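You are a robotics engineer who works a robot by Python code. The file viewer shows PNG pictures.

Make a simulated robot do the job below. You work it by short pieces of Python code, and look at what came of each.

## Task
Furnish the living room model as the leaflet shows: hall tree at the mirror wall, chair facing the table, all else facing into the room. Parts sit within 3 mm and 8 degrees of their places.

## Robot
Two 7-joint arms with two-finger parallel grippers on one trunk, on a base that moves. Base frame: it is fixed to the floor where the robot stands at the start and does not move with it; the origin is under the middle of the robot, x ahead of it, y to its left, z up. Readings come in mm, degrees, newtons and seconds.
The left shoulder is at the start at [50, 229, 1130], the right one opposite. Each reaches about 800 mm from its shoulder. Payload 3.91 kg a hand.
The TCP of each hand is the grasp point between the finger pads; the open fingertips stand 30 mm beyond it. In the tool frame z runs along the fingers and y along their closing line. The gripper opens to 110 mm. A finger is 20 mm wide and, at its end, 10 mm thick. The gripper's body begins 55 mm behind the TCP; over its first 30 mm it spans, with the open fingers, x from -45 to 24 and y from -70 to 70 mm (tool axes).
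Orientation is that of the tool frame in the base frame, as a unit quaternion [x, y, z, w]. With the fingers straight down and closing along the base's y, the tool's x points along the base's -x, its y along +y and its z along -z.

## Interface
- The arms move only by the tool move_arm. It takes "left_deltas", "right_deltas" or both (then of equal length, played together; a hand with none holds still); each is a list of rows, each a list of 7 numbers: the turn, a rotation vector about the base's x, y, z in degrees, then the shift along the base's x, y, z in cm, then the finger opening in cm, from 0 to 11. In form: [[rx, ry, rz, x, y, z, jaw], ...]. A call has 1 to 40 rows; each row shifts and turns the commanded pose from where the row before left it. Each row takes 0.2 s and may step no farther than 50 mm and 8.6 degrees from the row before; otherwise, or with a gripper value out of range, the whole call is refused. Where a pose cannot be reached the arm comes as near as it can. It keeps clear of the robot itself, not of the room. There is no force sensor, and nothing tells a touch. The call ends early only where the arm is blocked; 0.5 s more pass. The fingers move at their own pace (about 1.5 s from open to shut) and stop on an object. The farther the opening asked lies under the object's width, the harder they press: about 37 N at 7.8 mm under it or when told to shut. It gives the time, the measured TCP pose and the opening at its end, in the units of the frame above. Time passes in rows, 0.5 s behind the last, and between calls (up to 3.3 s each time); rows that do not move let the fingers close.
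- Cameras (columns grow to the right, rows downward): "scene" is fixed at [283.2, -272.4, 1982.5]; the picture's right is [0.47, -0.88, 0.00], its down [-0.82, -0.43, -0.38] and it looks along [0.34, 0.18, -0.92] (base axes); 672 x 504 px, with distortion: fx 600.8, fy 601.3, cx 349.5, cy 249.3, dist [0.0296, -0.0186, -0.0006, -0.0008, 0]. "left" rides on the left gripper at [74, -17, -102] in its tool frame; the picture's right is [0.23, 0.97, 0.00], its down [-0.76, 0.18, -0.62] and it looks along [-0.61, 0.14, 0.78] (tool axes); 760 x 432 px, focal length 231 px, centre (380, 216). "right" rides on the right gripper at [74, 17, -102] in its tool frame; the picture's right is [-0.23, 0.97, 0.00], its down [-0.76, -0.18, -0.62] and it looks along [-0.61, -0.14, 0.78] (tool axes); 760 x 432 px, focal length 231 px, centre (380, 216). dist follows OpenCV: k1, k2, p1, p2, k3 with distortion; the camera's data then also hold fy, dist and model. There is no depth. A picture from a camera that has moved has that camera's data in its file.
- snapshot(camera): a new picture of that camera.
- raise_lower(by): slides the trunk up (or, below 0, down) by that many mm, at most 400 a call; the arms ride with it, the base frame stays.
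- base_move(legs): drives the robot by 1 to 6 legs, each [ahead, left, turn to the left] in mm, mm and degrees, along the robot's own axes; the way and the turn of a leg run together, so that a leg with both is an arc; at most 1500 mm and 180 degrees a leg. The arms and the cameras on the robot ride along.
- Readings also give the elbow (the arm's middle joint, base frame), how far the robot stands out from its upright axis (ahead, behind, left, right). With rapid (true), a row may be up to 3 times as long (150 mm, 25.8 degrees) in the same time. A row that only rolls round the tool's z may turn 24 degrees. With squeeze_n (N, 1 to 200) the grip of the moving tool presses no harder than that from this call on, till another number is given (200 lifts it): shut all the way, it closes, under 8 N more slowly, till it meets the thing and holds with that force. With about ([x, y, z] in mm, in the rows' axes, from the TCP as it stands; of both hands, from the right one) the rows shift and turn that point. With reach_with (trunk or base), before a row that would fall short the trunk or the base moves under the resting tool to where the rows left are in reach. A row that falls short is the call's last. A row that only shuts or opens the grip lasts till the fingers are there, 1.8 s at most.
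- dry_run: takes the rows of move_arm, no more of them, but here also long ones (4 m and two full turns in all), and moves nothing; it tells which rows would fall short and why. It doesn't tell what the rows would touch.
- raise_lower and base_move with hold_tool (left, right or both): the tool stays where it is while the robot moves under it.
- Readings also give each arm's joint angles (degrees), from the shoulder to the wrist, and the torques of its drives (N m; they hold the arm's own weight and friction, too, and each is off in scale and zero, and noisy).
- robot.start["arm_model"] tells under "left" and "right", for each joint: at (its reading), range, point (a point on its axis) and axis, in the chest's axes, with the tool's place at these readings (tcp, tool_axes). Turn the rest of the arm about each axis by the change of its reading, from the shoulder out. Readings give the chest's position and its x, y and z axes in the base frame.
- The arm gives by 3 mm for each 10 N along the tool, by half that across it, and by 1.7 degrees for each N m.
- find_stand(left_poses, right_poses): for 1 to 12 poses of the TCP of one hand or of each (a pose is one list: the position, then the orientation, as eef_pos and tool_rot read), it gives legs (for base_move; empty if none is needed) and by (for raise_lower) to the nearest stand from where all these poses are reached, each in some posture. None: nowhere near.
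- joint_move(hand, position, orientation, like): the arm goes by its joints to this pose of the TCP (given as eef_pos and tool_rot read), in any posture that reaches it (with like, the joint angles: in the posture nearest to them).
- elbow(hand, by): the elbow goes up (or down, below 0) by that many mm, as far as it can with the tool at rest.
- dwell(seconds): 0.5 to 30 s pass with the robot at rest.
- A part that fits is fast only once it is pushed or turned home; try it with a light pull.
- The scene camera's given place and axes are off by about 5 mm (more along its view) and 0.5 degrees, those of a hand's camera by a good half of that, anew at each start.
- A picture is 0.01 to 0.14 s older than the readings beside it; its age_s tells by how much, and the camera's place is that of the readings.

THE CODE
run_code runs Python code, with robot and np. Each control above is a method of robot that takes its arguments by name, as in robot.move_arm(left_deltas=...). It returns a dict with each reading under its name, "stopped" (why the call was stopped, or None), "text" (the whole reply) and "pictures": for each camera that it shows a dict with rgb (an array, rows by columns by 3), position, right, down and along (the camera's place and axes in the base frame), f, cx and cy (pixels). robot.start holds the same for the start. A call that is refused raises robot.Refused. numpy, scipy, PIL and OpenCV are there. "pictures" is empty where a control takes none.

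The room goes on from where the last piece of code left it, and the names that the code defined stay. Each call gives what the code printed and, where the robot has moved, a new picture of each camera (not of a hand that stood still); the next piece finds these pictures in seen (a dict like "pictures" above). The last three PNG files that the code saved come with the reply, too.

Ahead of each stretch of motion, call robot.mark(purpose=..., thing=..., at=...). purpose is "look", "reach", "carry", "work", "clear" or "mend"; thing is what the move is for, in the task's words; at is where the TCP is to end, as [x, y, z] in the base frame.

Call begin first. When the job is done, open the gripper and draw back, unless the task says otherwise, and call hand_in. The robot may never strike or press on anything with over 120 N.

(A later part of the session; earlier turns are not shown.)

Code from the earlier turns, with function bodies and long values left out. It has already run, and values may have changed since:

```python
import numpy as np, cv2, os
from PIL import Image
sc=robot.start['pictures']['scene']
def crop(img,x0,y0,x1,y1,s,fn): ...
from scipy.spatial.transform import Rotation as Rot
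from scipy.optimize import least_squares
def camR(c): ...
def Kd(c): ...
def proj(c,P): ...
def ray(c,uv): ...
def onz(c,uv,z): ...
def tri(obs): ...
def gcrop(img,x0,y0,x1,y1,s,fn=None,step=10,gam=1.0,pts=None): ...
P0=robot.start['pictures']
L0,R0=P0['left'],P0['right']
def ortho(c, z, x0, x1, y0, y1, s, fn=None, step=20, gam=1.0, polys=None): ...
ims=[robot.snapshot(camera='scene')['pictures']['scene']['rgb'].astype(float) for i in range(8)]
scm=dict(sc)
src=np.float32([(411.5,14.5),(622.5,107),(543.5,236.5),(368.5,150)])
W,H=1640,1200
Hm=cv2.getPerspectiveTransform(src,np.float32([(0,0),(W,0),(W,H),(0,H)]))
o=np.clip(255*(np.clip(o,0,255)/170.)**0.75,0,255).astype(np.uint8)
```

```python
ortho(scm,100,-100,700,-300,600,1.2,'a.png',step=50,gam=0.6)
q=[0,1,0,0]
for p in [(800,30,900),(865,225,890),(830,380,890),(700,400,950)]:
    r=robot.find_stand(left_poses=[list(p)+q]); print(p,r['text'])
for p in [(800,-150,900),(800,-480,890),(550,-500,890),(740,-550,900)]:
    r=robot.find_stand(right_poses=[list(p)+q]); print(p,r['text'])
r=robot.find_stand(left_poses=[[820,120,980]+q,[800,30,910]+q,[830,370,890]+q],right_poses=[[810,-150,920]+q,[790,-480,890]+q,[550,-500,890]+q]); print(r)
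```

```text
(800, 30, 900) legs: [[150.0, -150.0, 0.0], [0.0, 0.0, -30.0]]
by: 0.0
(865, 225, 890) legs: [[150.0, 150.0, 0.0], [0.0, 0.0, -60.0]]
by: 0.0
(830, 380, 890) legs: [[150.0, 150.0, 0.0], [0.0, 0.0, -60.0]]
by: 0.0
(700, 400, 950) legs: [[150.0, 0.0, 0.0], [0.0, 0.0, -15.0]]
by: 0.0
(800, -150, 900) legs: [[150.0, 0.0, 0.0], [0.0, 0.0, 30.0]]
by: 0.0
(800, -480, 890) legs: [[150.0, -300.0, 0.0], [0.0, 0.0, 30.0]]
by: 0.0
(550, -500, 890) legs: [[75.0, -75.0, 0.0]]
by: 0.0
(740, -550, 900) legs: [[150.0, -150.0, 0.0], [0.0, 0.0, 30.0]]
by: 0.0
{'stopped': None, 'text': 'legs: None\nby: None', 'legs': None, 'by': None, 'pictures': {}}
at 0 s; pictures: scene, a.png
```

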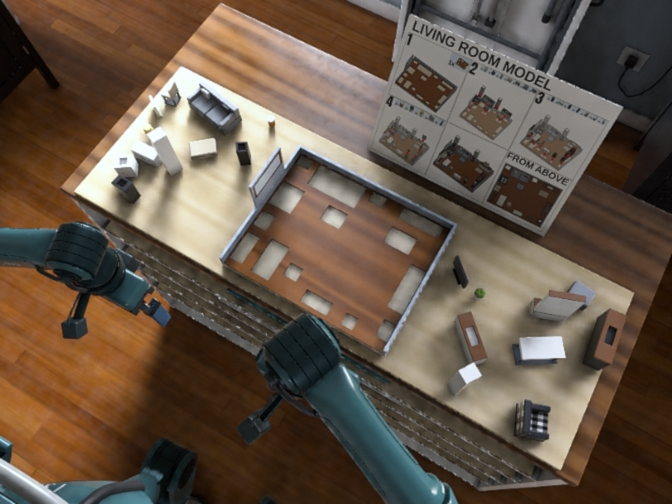

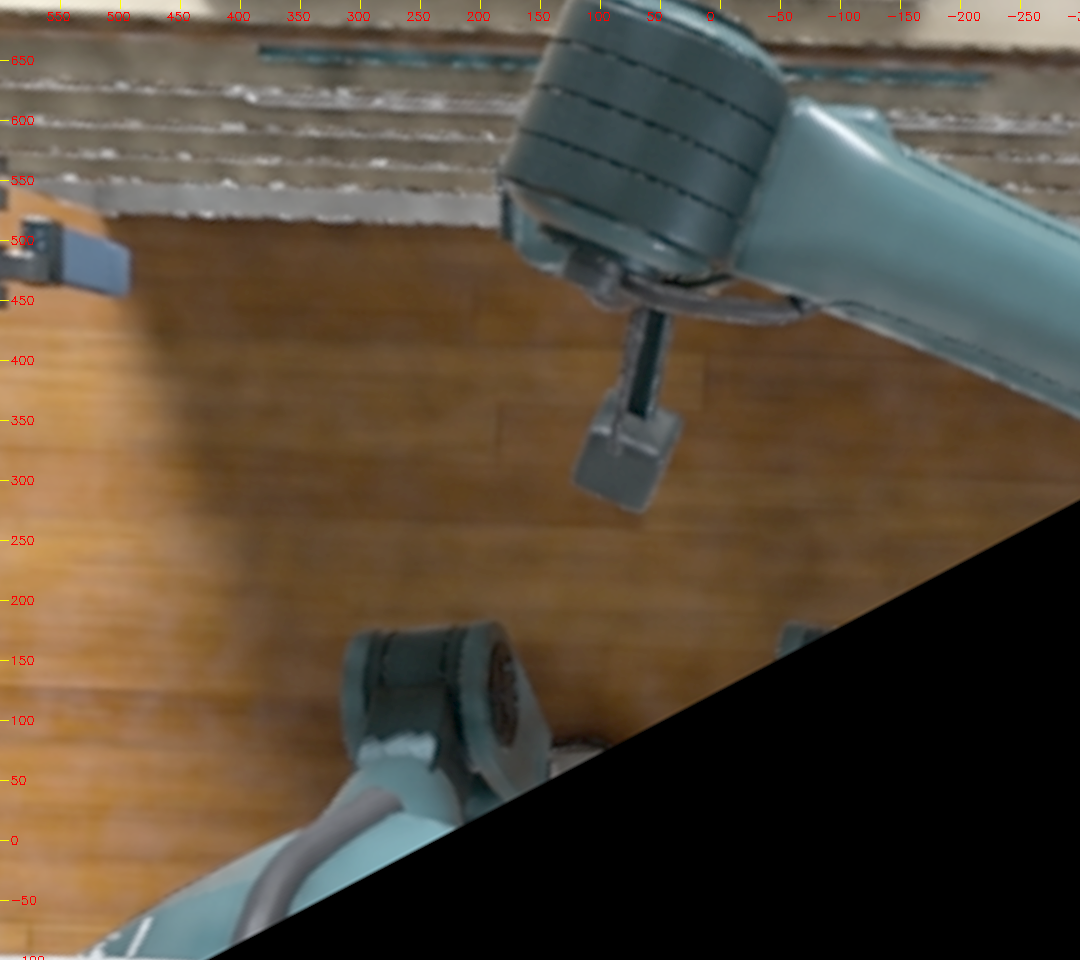

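```python
gcrop(scm['rgb'],0,380,330,504,4,'a.png',gam=0.55)
AM=robot.start['arm_model']
def fk(side,q,full=False):
    m=AM[side];R=np.eye(3);t=np.zeros(3);pts=[]
    for i in range(7):
        a=np.array(m['axis'][i],float);a/=np.linalg.norm(a);p=np.array(m['point'][i],float)
        pts.append(R@p+t)
        Ri=Rot.from_rotvec(a*np.radians(q[i]-m['at'][i])).as_matrix()
        t=R@(p-Ri@p)+t;R=R@Ri
    P=R@np.array(m['tcp'])+t;T=R@np.array(m['tool_axes']).T
    return (P,T,pts) if full else (P,T)
def Rtool(psi,tilt=0):
    # psi: yaw from start; tilt>0: fingers lean away from the camera side (about the closing axis)
    return Rot.from_euler('z',psi,degrees=True).as_matrix()@Rot.from_euler('y',-tilt,degrees=True).as_matrix()@np.diag([-1.,1,-1])
def ik(side,P,T,chest,q0=None,w=0.02):
    m=AM[side];lo,hi=np.array(m['range']).T
    q0=np.clip(np.array(m['at'] if q0 is None else q0,float),lo+.1,hi-.1)
    def f(q):
        p,t=fk(side,q)
        return np.r_[p+chest-P,Rot.from_matrix(t@T.T).as_rotvec()*300,w*(q-q0)]
    r=least_squares(f,q0,bounds=(lo,hi))
    return r.x,np.linalg.norm(r.fun[:6])
print(Rtool(0,30))
ch=np.array([270,0,1200.])
for side,P,psis in [('left',(830,370,900),(0,90,180,270)),('left',(800,30,910),(0,90,180,270)),('left',(660,125,930),(0,90,180,270)),('right',(550,-500,900),(0,-90,-180,-270)),('right',(730,113,920),(0,-90,-180,-270))]:
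    q=None
    for psi in psis:
        q,e=ik(side,np.array(P,float),Rtool(psi),ch,q); print(side,P,psi,q.round(),round(e,1),(fk(side,q,1)[2][3]+ch).round())
```

```text
[[-0.8660254  0.         0.5      ]
 [ 0.         1.         0.       ]
 [-0.5        0.        -0.8660254]]
left (830, 370, 900) 0 [  74.   46.  -83.   63.  -98.   81. -163.] 0.0 [ 541.  438. 1139.]
left (830, 370, 900) 90 [  72.   46.  -79.   63. -100.   82.  -73.] 0.0 [ 540.  438. 1133.]
left (830, 370, 900) 180 [  70.   45.  -75.   63. -103.   84.   17.] 0.0 [ 539.  436. 1125.]
left (830, 370, 900) 270 [  67.   45.  -70.   63. -106.   86.  106.] 0.0 [ 537.  434. 1116.]
left (800, 30, 910) 0 [  77.   11.  -87.   68. -102.   85. -123.] 0.0 [ 620.  269. 1130.]
left (800, 30, 910) 90 [  73.   11.  -81.   68. -108.   89.  -34.] 0.0 [ 615.  267. 1112.]
left (800, 30, 910) 180 [  67.    9.  -71.   68. -117.   94.   53.] 0.0 [ 607.  260. 1086.]
left (800, 30, 910) 270 [  60.    6.  -57.   68. -130.  102.  139.] 0.0 [ 593.  243. 1053.]
left (660, 125, 930) 0 [  72.   39.  -85.  114. -105.   90. -105.] 0.0 [ 561.  409. 1124.]
left (660, 125, 930) 90 [  65.   38.  -76.  114. -109.   96.  -17.] 0.0 [ 554.  405. 1095.]
left (660, 125, 930) 180 [  55.   35.  -65.  114. -114.  104.   70.] 0.0 [ 541.  394. 1057.]
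left (660, 125, 930) 270 [  43.   29.  -50.  114. -125.  115.  153.] 0.0 [ 519.  364. 1004.]
right (550, -500, 900) 0 [  90.  103. -111.  113.  -98.   71. -169.] 0.0 [ 270. -535. 1193.]
right (550, -500, 900) -90 [  92.  103. -113.  113.  -99.   71.  -79.] 0.0 [ 269. -535. 1191.]
right (550, -500, 900) -180 [  94.  103. -114.  113.  -99.   72.   11.] 0.0 [ 268. -535. 1188.]
right (550, -500, 900) -270 [  97.  103. -116.  113.  -99.   72.  101.] 0.0 [ 267. -535. 1185.]
right (730, 113, 920) 0 [  85.   -9. -101.   63.  -90.   79. -108.] 0.0 [ 622. -161. 1169.]
right (730, 113, 920) -90 [  85.   -9. -101.   63.  -90.   78.  -18.] 0.0 [ 622. -161. 1170.]
right (730, 113, 920) -180 [  85.   -9. -101.   63.  -89.   78.   72.] 0.0 [ 622. -161. 1171.]
right (730, 113, 920) -270 [  85.   -9. -102.   63.  -89.   78.  162.] 0.0 [ 622. -161. 1172.]
at 0 s; pictures: a.png
```

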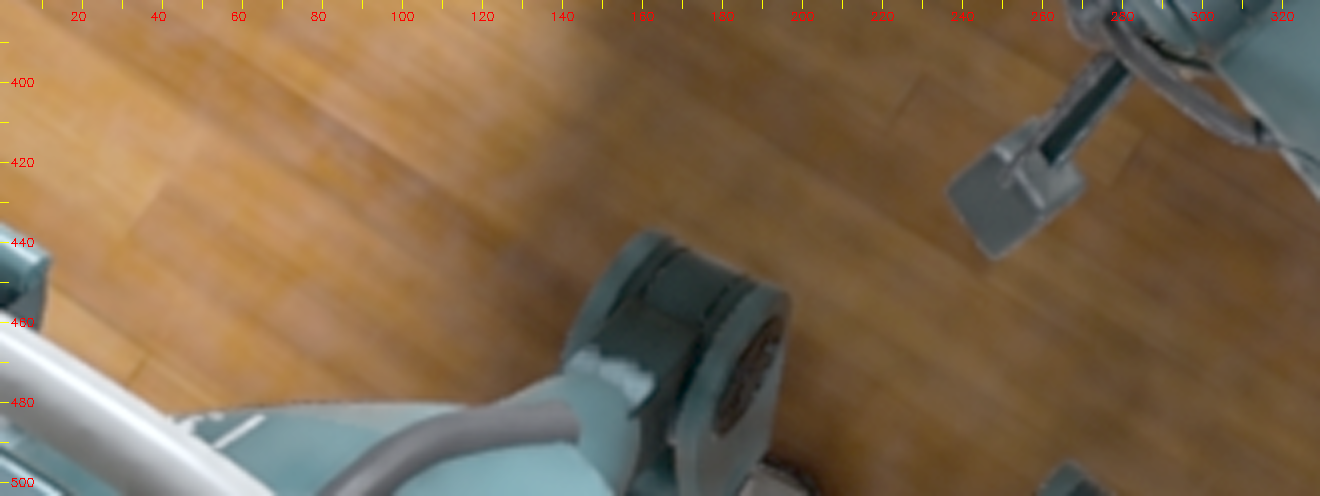

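```python
LOG=[]
def snap(cam,tag=None):
    c=robot.snapshot(camera=cam)['pictures'][cam]; c['cam']=cam; return c
robot.mark(purpose='reach',thing='living room model',at=[630,160,1156])
r=robot.raise_lower(by=80); print(r['text'])
s=snap('scene'); gcrop(s['rgb'],0,300,400,504,3,'a.png',gam=0.55)
```

```text
clock: 1.5
left_eef_pos: [379.7, 172.0, 1153.3]
left_tool_rot: [-0.001, 1.0, 0.001, -0.001]
left_opening: 110.0
left_joint angles: [93.4, 44.5, -67.8, 115.3, -76.6, 111.0, -106.2]
left_joint torques: [12.19, -0.26, 6.28, -1.41, 0.06, 0.23, -0.01]
left_elbow: [282.5, 431.2, 1232.3]
right_eef_pos: [380.5, -170.8, 1280.6]
right_tool_rot: [0.0, 1.0, 0.0, 0.001]
right_opening: 110.1
right_joint angles: [118.8, 39.9, -77.6, 99.4, -60.6, 115.0, -111.2]
right_joint torques: [11.05, -2.08, 5.52, -2.52, 0.09, 0.09, -0.04]
right_elbow: [269.1, -414.2, 1335.3]
trunk travel left (down, up): [-430.0, 73.0]
robot x, y, heading: [0.3, -1.0, -0.2]
stands out: [426.0, 295.0, 501.0, 479.0]
chest position: [-0.7, 1.0, 1211.3]
chest axes: [[1.0, 0.0, -0.0003], [0.0, 1.0, 0.0], [0.0003, 0.0, 1.0]]
at 2 s; pictures: scene, right, left, a.png
```

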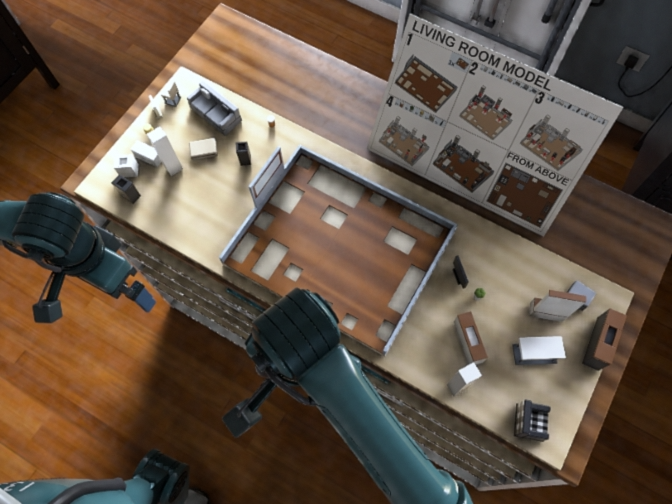

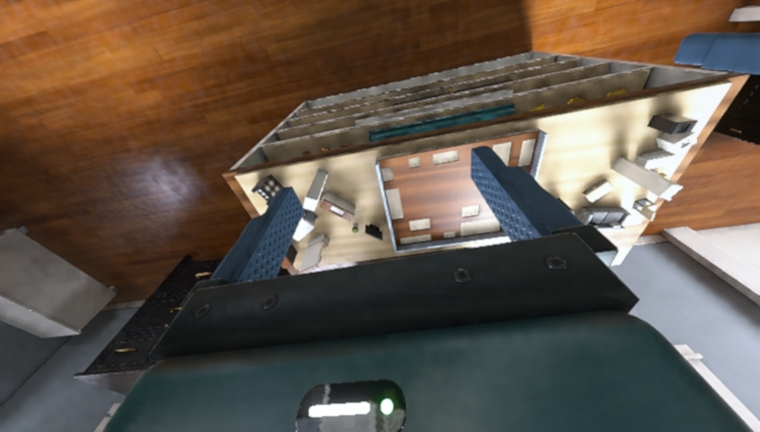

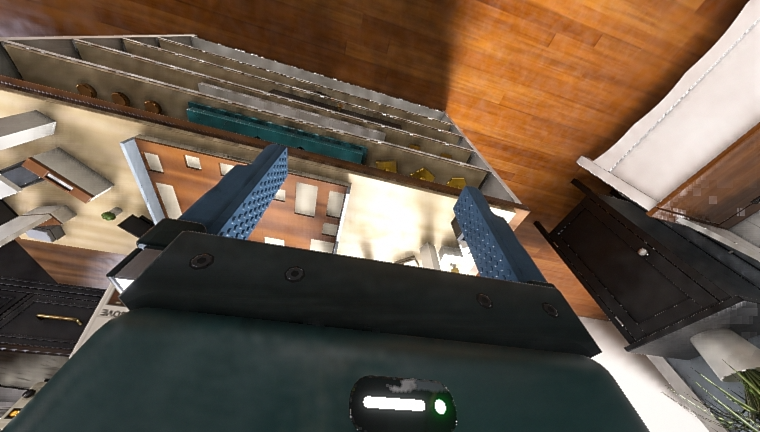

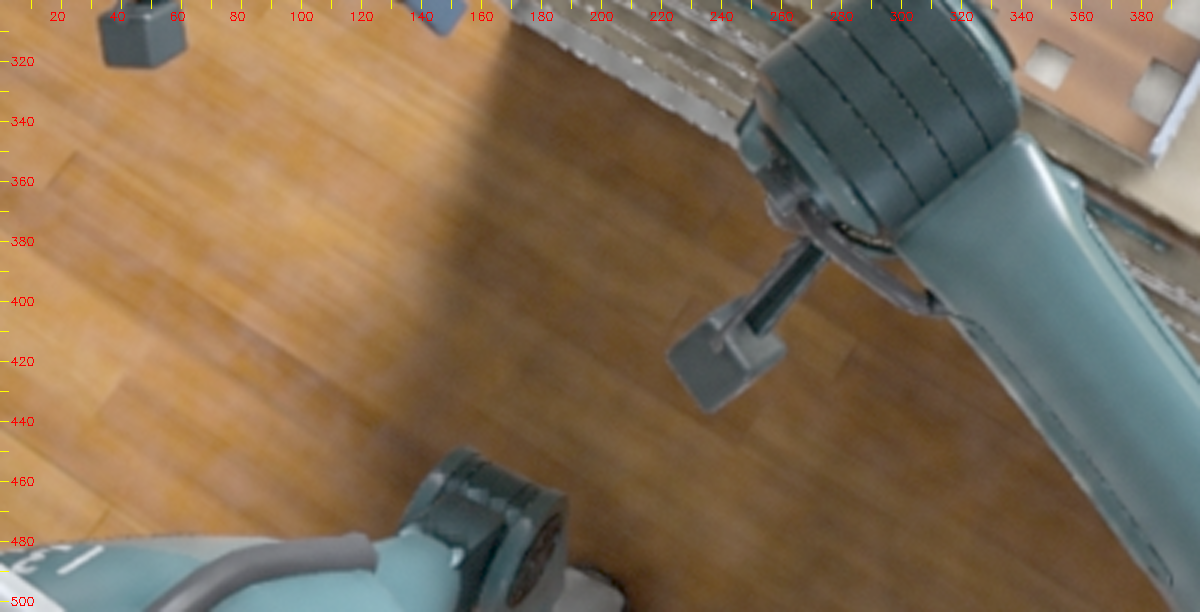

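```python
IM={'L0':dict(L0,cam='left'),'R0':dict(R0,cam='right'),'S0':dict(scm,cam='scene')}
IM['L1']=dict(seen['left'],cam='left');IM['R1']=dict(seen['right'],cam='right')
robot.mark(purpose='reach',thing='living room model',at=[670,146,1155])
r=robot.base_move(legs=[[290,-25,0]]); print(r['text'])
```

```text
clock: 7.6
left_eef_pos: [596.5, 152.1, 1153.6]
left_tool_rot: [0.0, 1.0, 0.001, 0.0]
left_opening: 110.0
left_joint angles: [93.5, 44.5, -67.8, 115.2, -76.5, 111.0, -106.2]
left_joint torques: [11.85, -0.05, 6.1, -1.36, -0.03, 0.15, -0.01]
left_elbow: [500.4, 413.6, 1233.1]
right_eef_pos: [596.2, -189.7, 1283.0]
right_tool_rot: [0.0, 1.0, 0.0, 0.001]
right_opening: 110.1
right_joint angles: [118.9, 39.8, -77.5, 99.3, -60.5, 115.1, -111.2]
right_joint torques: [10.56, -1.48, 5.04, -2.03, 0.0, -0.08, 0.0]
right_elbow: [486.7, -430.4, 1337.0]
trunk travel left (down, up): [-431.0, 72.0]
robot x, y, heading: [212.4, -19.2, 0.0]
stands out: [425.0, 295.0, 500.0, 479.0]
chest position: [214.3, -19.6, 1211.0]
chest axes: [[1.0, -0.0007, 0.0], [0.0007, 1.0, 0.0], [0.0, 0.0, 1.0]]
stopped in leg 1: the robot was blocked (the scanner: something stands in the base's way); the commanded pose is now the measured one
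at 8 s; pictures: scene, right, left
```

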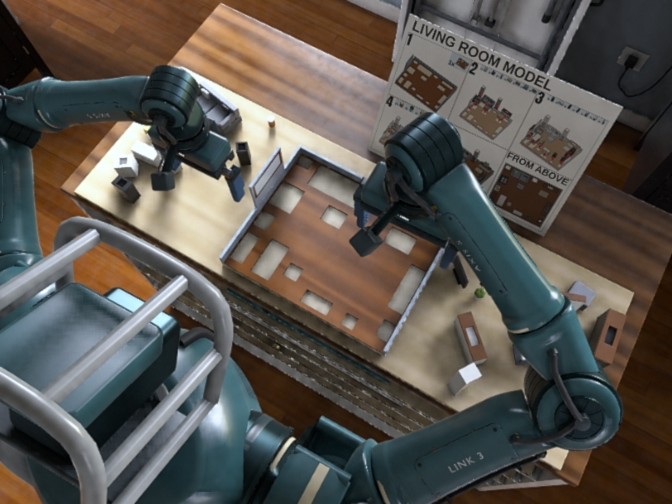

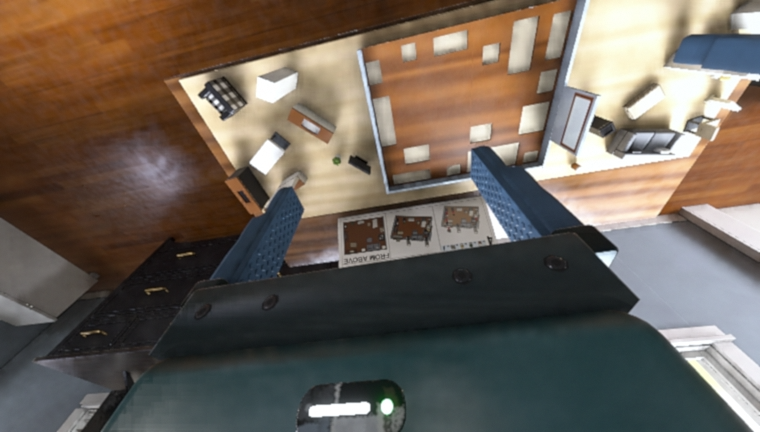

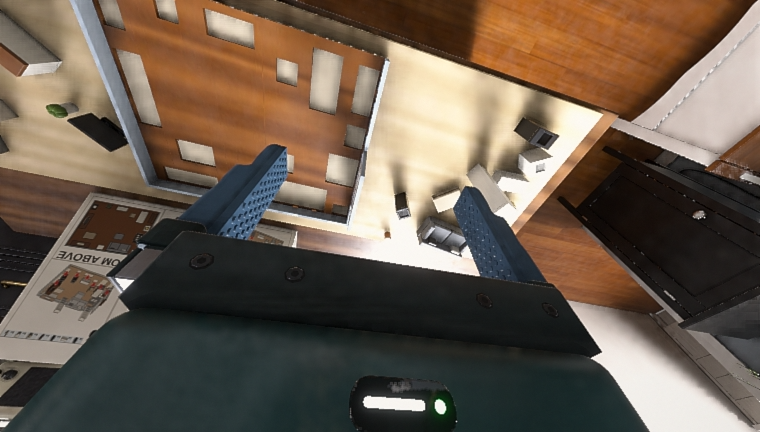

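```python
IM['L2']=dict(seen['left'],cam='left');IM['R2']=dict(seen['right'],cam='right')
gcrop(IM['R2']['rgb'],180,50,400,230,6,'a.png')
gcrop(IM['L2']['rgb'],380,100,600,270,6,'b.png',gam=1.5)
gcrop(IM['R2']['rgb'],560,0,760,180,6,'c.png',gam=1.5)
for q4 in (2,10,20,30,40,50):
    q=list(AM['left']['at']);q[3]=q4
    p=fk('left',q,1)[2];print(q4,np.linalg.norm(p[5]-p[1]))
```

```text
2 610.5950265350867
10 611.152903548178
20 607.6653571465678
30 599.5543755438514
40 586.8817405267232
50 569.7439861844258
at 8 s; pictures: a.png, b.png, c.png
```

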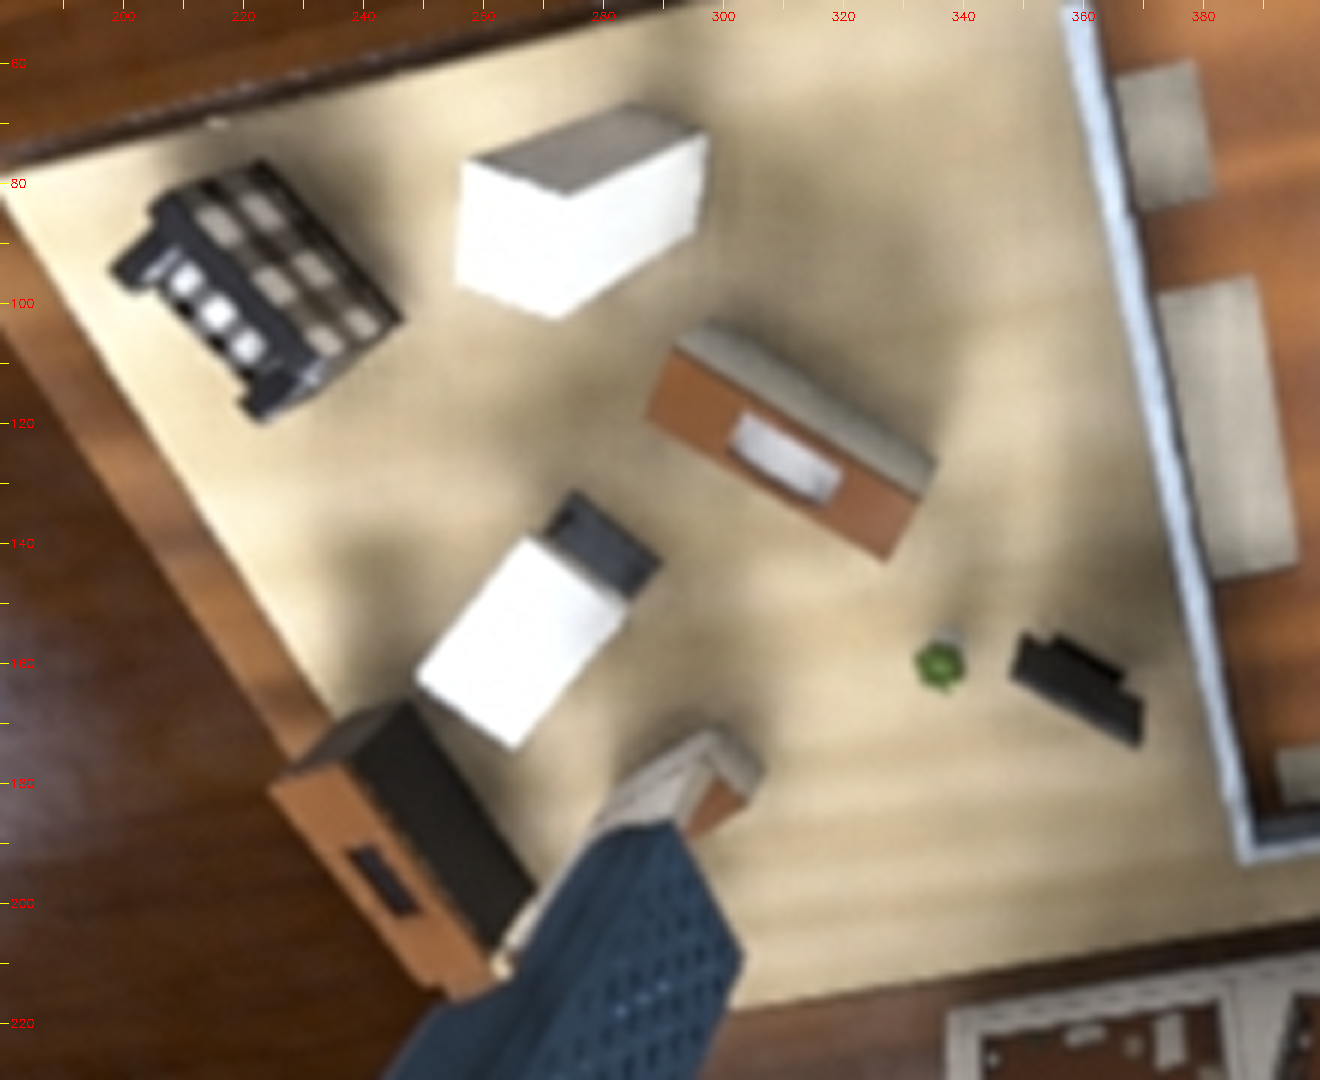

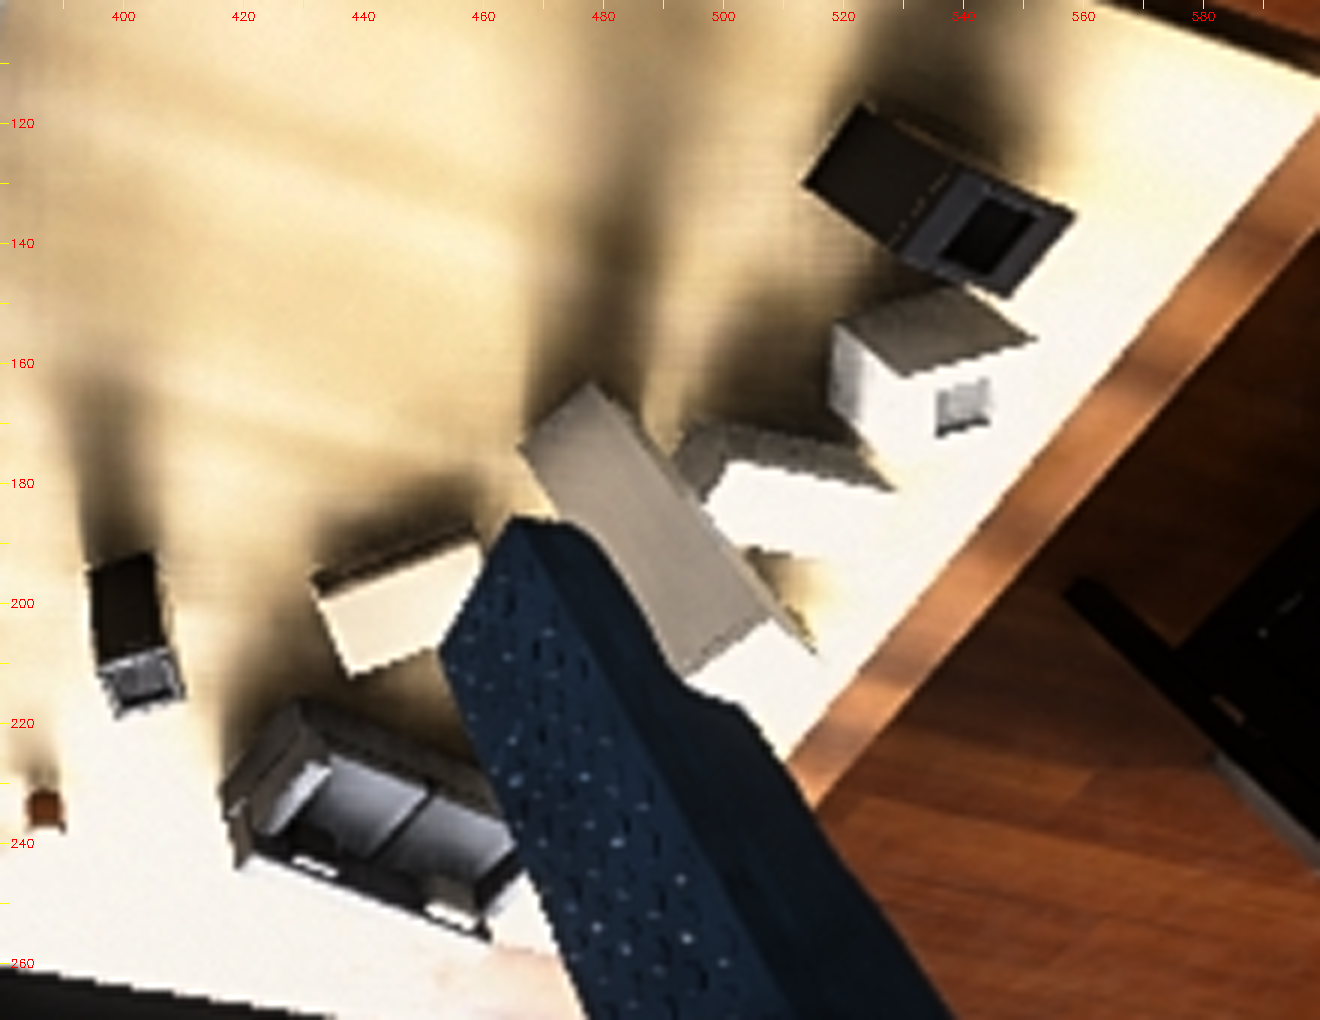

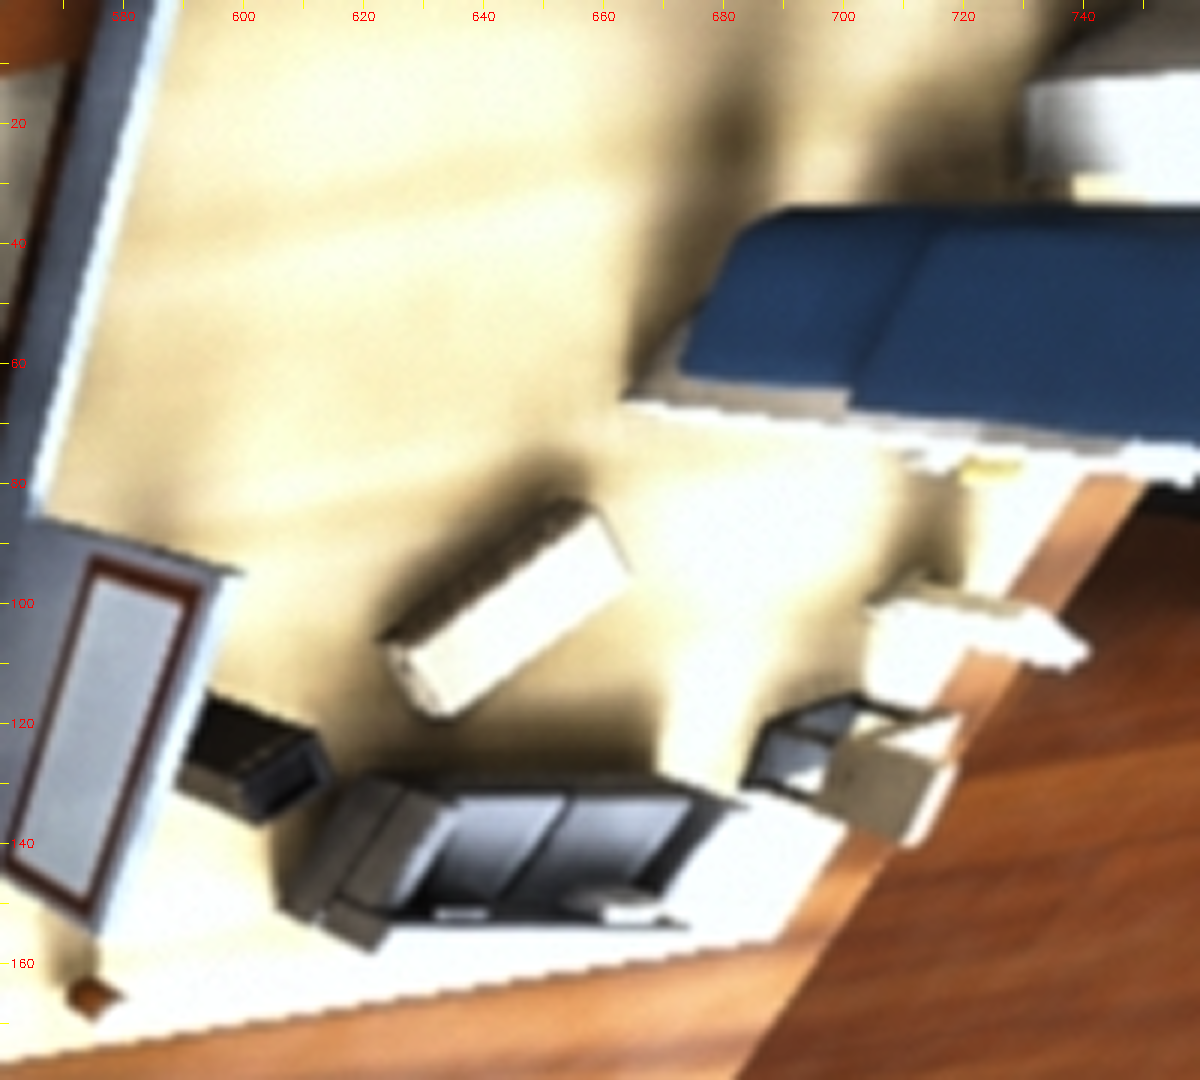

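```python
from scipy.spatial.transform import Slerp
last=r
CMD={}
def sync(side,r):
    CMD[side]=dict(P=np.array(r[side+'_eef_pos'],float),R=Rot.from_quat(r[side+'_tool_rot']).as_matrix(),jaw=float(r[side+'_opening']))
for s_ in ('left','right'): sync(s_,r); CMD[s_]['jaw']=110.; CMD[s_]['psi']=0.;CMD[s_]['tilt']=0.
def W(P=None,psi=None,jaw=None,tilt=None,v=None,d=None,n=None): return dict(P=P,psi=psi,jaw=jaw,tilt=tilt,v=v,d=d,n=n)
def plan(side,wps,vmax=45.,amax=8.3):
    c=CMD[side];P=c['P'].copy();psi=c['psi'];tilt=c['tilt'];jaw=c['jaw'];out=[]
    for w in wps:
        P1=P.copy() if w['P'] is None else np.array([P[i] if w['P'][i] is None else w['P'][i] for i in range(3)],float)
        if w['d'] is not None: P1=P1+np.array(w['d'],float)
        p1=psi if w['psi'] is None else w['psi'];t1=tilt if w['tilt'] is None else w['tilt'];j1=jaw if w['jaw'] is None else w['jaw']
        n=max(1,int(np.ceil(np.linalg.norm(P1-P)/(w['v'] or vmax))),int(np.ceil(np.hypot(p1-psi,t1-tilt)/amax)),w['n'] or 1)
        for k in range(1,n+1):
            a=k/n;out.append((P+(P1-P)*a,psi+(p1-psi)*a,tilt+(t1-tilt)*a,jaw+(j1-jaw)*a))
        P,psi,tilt,jaw=P1,p1,t1,j1
    return out
def torows(side,path):
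    P=CMD[side]['P'];R=CMD[side]['R'];rows=[]
    for (P1,psi,tilt,jaw) in path:
        R1=Rtool(psi,tilt)
        rows.append([float(x) for x in np.r_[np.degrees(Rot.from_matrix(R1@R.T).as_rotvec()),(P1-P)/10,jaw/10]])
        P,R=P1,R1
    return rows
HIST=[]
def go(left=None,right=None,dry=False,**kw):
    global last
    paths={s:plan(s,w) for s,w in (('left',left),('right',right)) if w}
    n=max(len(p) for p in paths.values())
    for s in paths: paths[s]+= [paths[s][-1]]*(n-len(paths[s]))
    if dry:
        rr={s+'_deltas':torows(s,p) for s,p in paths.items()}
        if n>40: print('n',n); rr={k:v[:40] for k,v in rr.items()}
        print(n,'rows',robot.dry_run(**rr)['text']);return
    k=int(np.ceil(n/40));cuts=np.linspace(0,n,k+1).astype(int)
    for a,b in zip(cuts[:-1],cuts[1:]):
        r=robot.move_arm(**{s+'_deltas':torows(s,p[a:b]) for s,p in paths.items()},**kw);last=r
        for s,p in paths.items():
            P1,psi,tilt,jaw=p[b-1];CMD[s].update(P=P1.copy(),psi=psi,tilt=tilt,jaw=jaw,R=Rtool(psi,tilt))
        if r['stopped']:
            print('STOPPED',r['text']);return r
    for s in paths:
        e=np.array(r[s+'_eef_pos'])-CMD[s]['P'];er=np.degrees(Rot.from_matrix(Rot.from_quat(r[s+'_tool_rot']).as_matrix()@CMD[s]['R'].T).as_rotvec())
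        HIST.append((s,CMD[s]['P'].copy(),e))
        print(s,'cmd',CMD[s]['P'].round(1),'psi',round(CMD[s]['psi'],1),'err',e.round(1),er.round(2),'open',r[s+'_opening'],'q',np.round(r[s+'_joint angles']).astype(int),'chest z',r['chest position'][2])
    tl=r['text'].split('\n')
    for t in tl:
        if ':' not in t or not any(t.startswith(k) for k in ('clock','left_','right_','trunk','robot x','stands','chest')): print('  >',t)
    return r
def shot(side,name):
    c=snap(side)
    if side!='scene':
        c['tcp']=np.array(last[side+'_eef_pos'],float);c['quat']=np.array(last[side+'_tool_rot'],float);c['cmdP']=CMD[side]['P'].copy();c['cmdR']=CMD[side]['R'].copy();c['open']=last[side+'_opening'];c['q']=last[side+'_joint angles']
    IM[name]=c;return c
# leaflet plane
print(tri([(sc,(543.5,236.5)),(IM['R2'],(337.5,218)),(IM['L2'],(90,193))]))
print(tri([(sc,(622.5,107)),(IM['L2'],(-15,346))]))
print(tri([(sc,(368.5,150)),(IM['L2'],(297,232))]))
go(left=[W((760,340,1060),psi=40)],right=[W((970,-235,1112),tilt=45)],dry=True)
```

```text
(array([ 910.39662747, -389.96566362,  855.45666121]), [array([ 0.7, -2. ]), array([ 0.2, -0.4]), array([-1. , -1.6])])
(array([1063.29630169, -398.85709344, 1098.9217615 ]), [array([0.2, 2.5]), array([1.3, 2.4])])
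(array([928.25392588,  24.44630734, 849.70225558]), [array([-0.4, -2.3]), array([-0.9, -1.9])])
10 rows every row is in reach
at 8 s; pictures: scene
```

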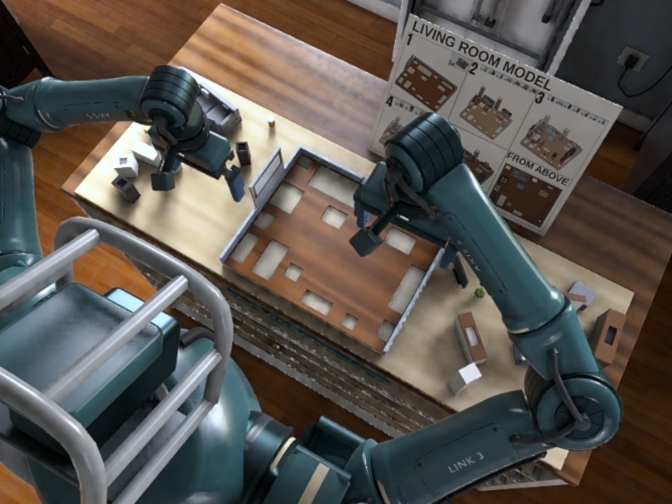

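```python
def pose(P,psi,tilt=0): return [float(x) for x in np.r_[P,Rot.from_matrix(Rtool(psi,tilt)).as_quat()]]
print(robot.find_stand(left_poses=[pose((855,365,920),258),pose((822,33,940),268)])['text'])
print(robot.find_stand(left_poses=[pose((855,365,920),258),pose((822,33,940),268),pose((830,460,920),258),pose((752,-137,920),180)])['text'])
print(robot.find_stand(right_poses=[pose((805,-490,900),-180),pose((730,113,930),-90),pose((813,-55,1020),0)])['text'])
print(robot.find_stand(right_poses=[pose((900,-250,920),-180)])['text'])
print(robot.find_stand(right_poses=[pose((950,-250,920),-180)])['text'])
print(robot.find_stand(right_poses=[pose((1000,-250,920),-180)])['text'])
```

```text
legs: [[-75.0, 150.0, 0.0], [0.0, 0.0, -60.0]]
by: -100.0
legs: [[-75.0, 150.0, 0.0], [0.0, 0.0, -60.0]]
by: -100.0
legs: [[-75.0, -150.0, 0.0], [0.0, 0.0, 60.0]]
by: -100.0
legs: [[-75.0, -150.0, 0.0], [0.0, 0.0, 60.0]]
by: -100.0
legs: None
by: None
legs: None
by: None
at 8 s; pictures: scene
```

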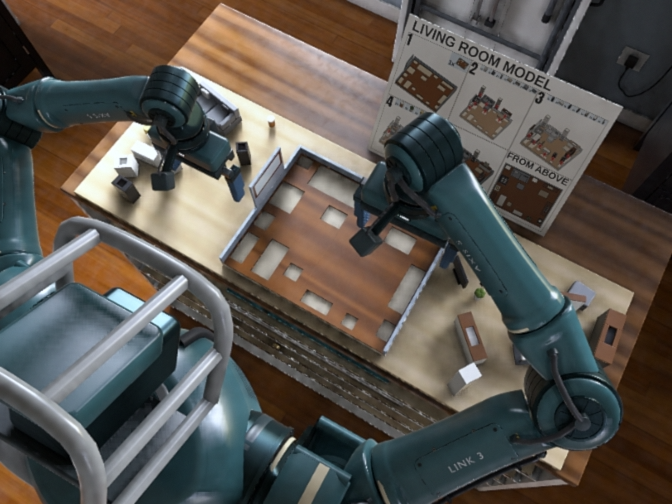

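```python
def base(legs,**kw):
    global last
    b0=np.array(last['chest position']);a0=np.array(last['chest axes'])
    r=robot.base_move(legs=legs,**kw);last=r
    print(r['text'])
    for s in ('left','right'):
        Rm=Rot.from_quat(r[s+'_tool_rot']).as_matrix()
        dz=np.degrees(Rot.from_matrix(Rm@CMD[s]['R'].T).as_rotvec())[2]
        CMD[s]['psi']+=dz;CMD[s]['R']=Rot.from_euler('z',dz,degrees=True).as_matrix()@CMD[s]['R'];CMD[s]['P']=np.array(r[s+'_eef_pos'],float)
    return r
robot.mark(purpose='look',thing='leaflet',at=[970,-235,1112])
r=base([[0,0,15]])
```

```text
clock: 9.0
left_eef_pos: [538.2, 243.7, 1154.8]
left_tool_rot: [-0.132, 0.991, 0.0, -0.001]
left_opening: 110.0
left_joint angles: [93.5, 44.5, -67.7, 115.3, -76.5, 111.0, -106.2]
left_joint torques: [12.15, -0.31, 6.11, -1.73, -0.03, 0.26, 0.05]
left_elbow: [378.4, 474.1, 1232.2]
right_eef_pos: [627.5, -85.2, 1281.8]
right_tool_rot: [-0.131, 0.991, 0.0, 0.0]
right_opening: 110.1
right_joint angles: [118.9, 39.7, -77.5, 99.3, -60.5, 115.2, -111.2]
right_joint torques: [10.47, -1.02, 5.57, -1.66, -0.02, -0.16, -0.01]
right_elbow: [582.2, -348.6, 1334.4]
trunk travel left (down, up): [-431.0, 72.0]
robot x, y, heading: [215.2, -20.0, 14.9]
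stands out: [426.0, 295.0, 500.0, 479.0]
chest position: [214.5, -20.1, 1211.0]
chest axes: [[0.9658, 0.2592, 0.0], [-0.2592, 0.9658, 0.0005], [0.0001, -0.0005, 1.0]]
at 9 s; pictures: scene, right, left
```

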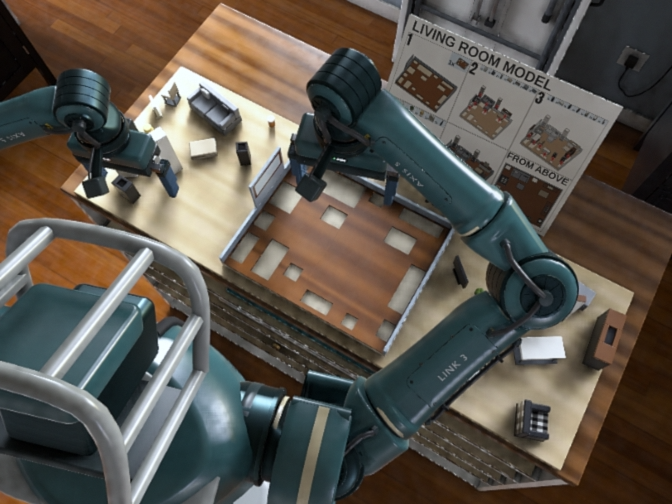

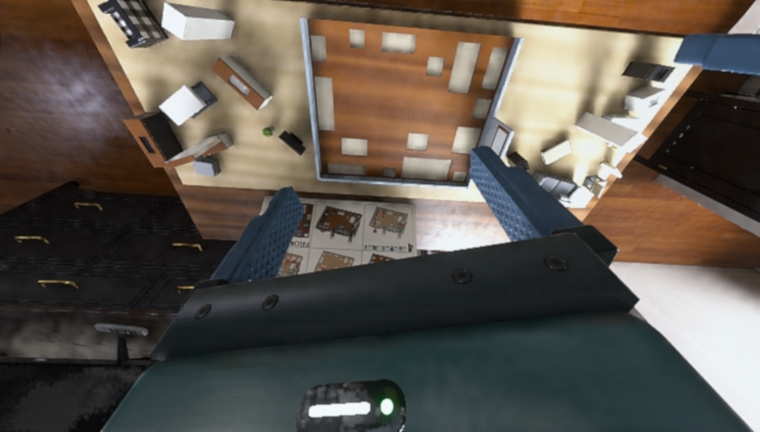

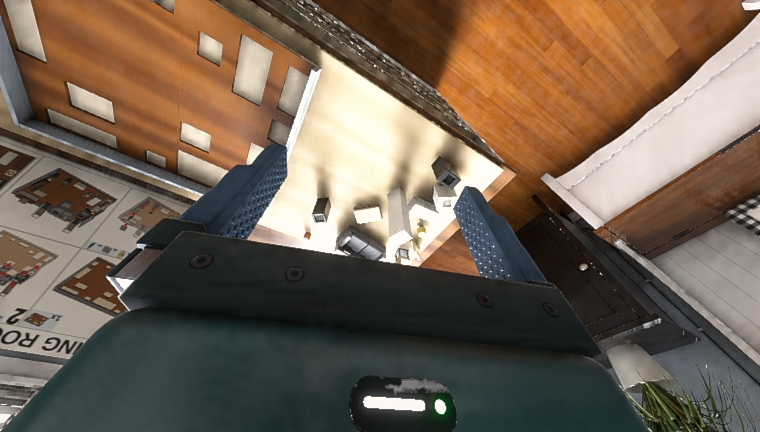

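```python
shot('left','L3');shot('right','R3')
CAMOFF={'left':np.array([74,-17,-102.]),'right':np.array([74,17,-102.])}
def tcp_for_cam(side,C,psi,tilt): return np.array(C,float)-Rtool(psi,tilt)@CAMOFF[side]
def leafdist(P): return (P[0]-(922+0.043*(P[1]+120)))*-0.848+(P[2]-853)*0.53
T=tcp_for_cam('right',(862,-250,1123),8,39);Rm=Rtool(8,39)
print(T,[round(leafdist(T+Rm@np.array(p))) for p in [(-10,0,30),(-45,70,-55),(-45,-70,-55)]])
T2=tcp_for_cam('right',(800,-245,1022),8,39);print(T2,leafdist(T2+Rm@np.array((-10,0,30))))
go(right=[W(T,psi=8,tilt=39,jaw=10)],dry=True)
robot.mark(purpose='look',thing='leaflet',at=list(T))
go(right=[W((850,-190,1190),psi=10,tilt=28,jaw=10),W(T,psi=8,tilt=39,v=35)])
c=shot('right','R4')
Image.fromarray(cv2.resize(c['rgb'][0:270,100:660][::-1,::-1],None,fx=3,fy=3,interpolation=cv2.INTER_CUBIC)).save('a.png')
```

```text
[ 984.88105277 -249.89726301 1090.30082087] [36, 116, 94]
[ 922.88105277 -244.89726301  989.30082087] 35.67190907050811
10 rows every row is in reach
right cmd [ 984.9 -249.9 1090.3] psi 8.0 err [-1.   1.   0.8] [-0.02  0.24 -0.09] open 9.0 q [  98   49 -100   61  -98   54 -156] chest z 1209.0
  > right joints allow a turn about the tool's z of: [330.0, -10.0]
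at 12 s; pictures: scene, right, a.png
```

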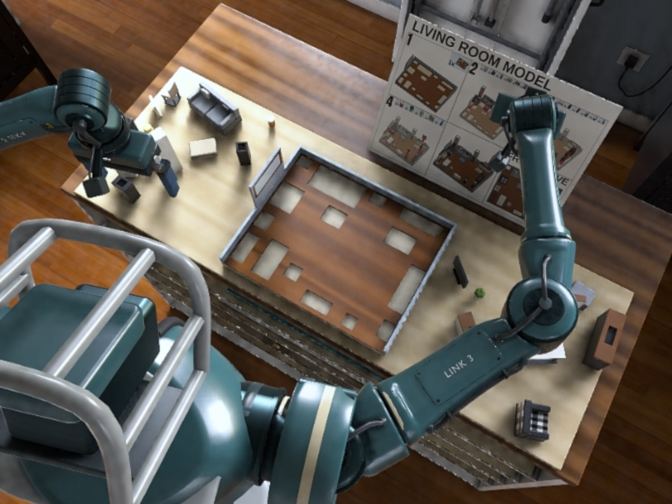

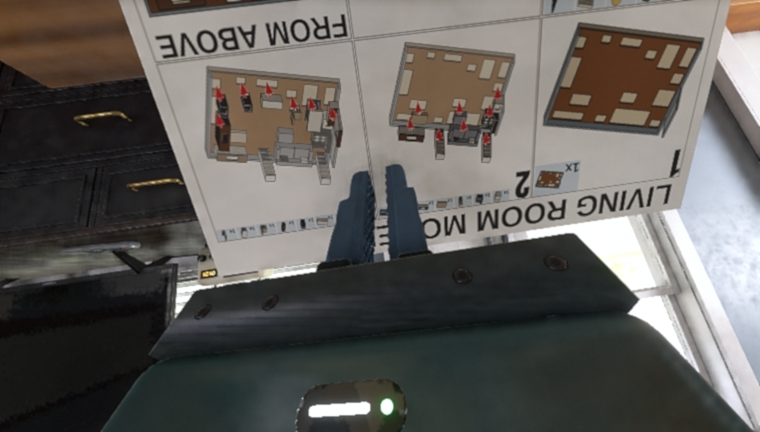

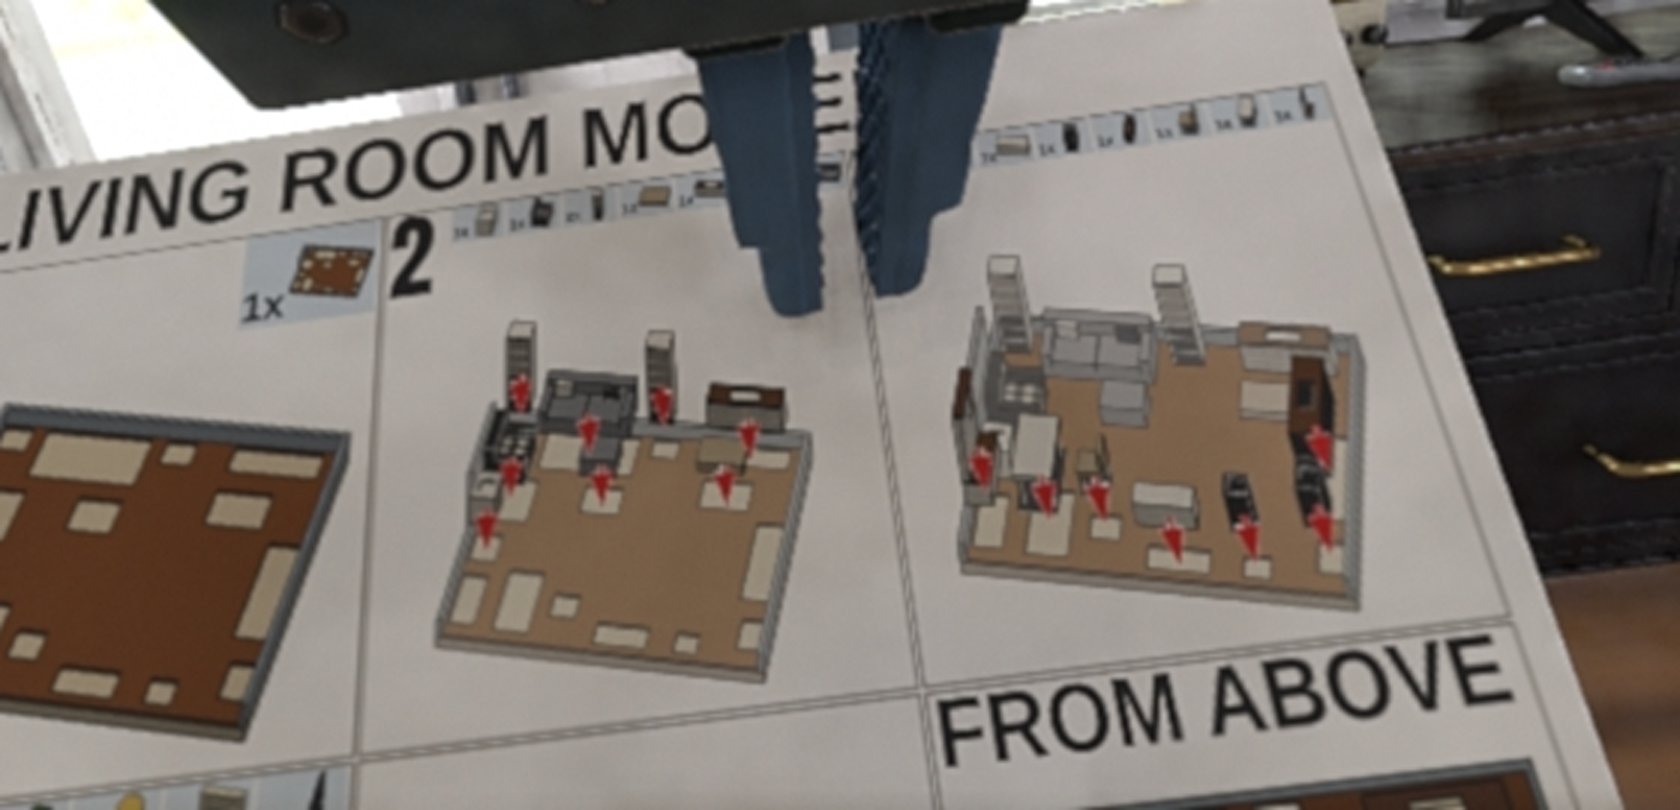

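```python
T2=tcp_for_cam('right',(800,-185,1012),8,41);print(T2,leafdist(T2+Rtool(8,41)@np.array((-10,0,30))))
robot.mark(purpose='look',thing='leaflet',at=list(T2))
go(right=[W(T2,tilt=41,v=30)])
c=shot('right','R5')
Image.fromarray(cv2.resize(c['rgb'][20:230,370:640][::-1,::-1],None,fx=6,fy=6,interpolation=cv2.INTER_CUBIC)).save('a.png')
Image.fromarray(cv2.resize(c['rgb'][20:230,110:460][::-1,::-1],None,fx=5,fy=5,interpolation=cv2.INTER_CUBIC)).save('b.png')
Image.fromarray(cv2.resize(IM['R4']['rgb'][30:250,190:530][::-1,::-1],None,fx=5,fy=5,interpolation=cv2.INTER_CUBIC)).save('c.png')
```

```text
[ 923.93771718 -184.74875851  983.56799096] 33.946896231601656
right cmd [ 923.9 -184.7  983.6] psi 8.0 err [-2.1  0.3  1.3] [-0.09 -0.09 -0.2 ] open 9.0 q [  90   52 -105   83 -123   47 -124] chest z 1209.0
  > right joints allow a turn about the tool's z of: [340.0, -50.0]
at 13 s; pictures: scene, right, a.png, b.png, c.png
```

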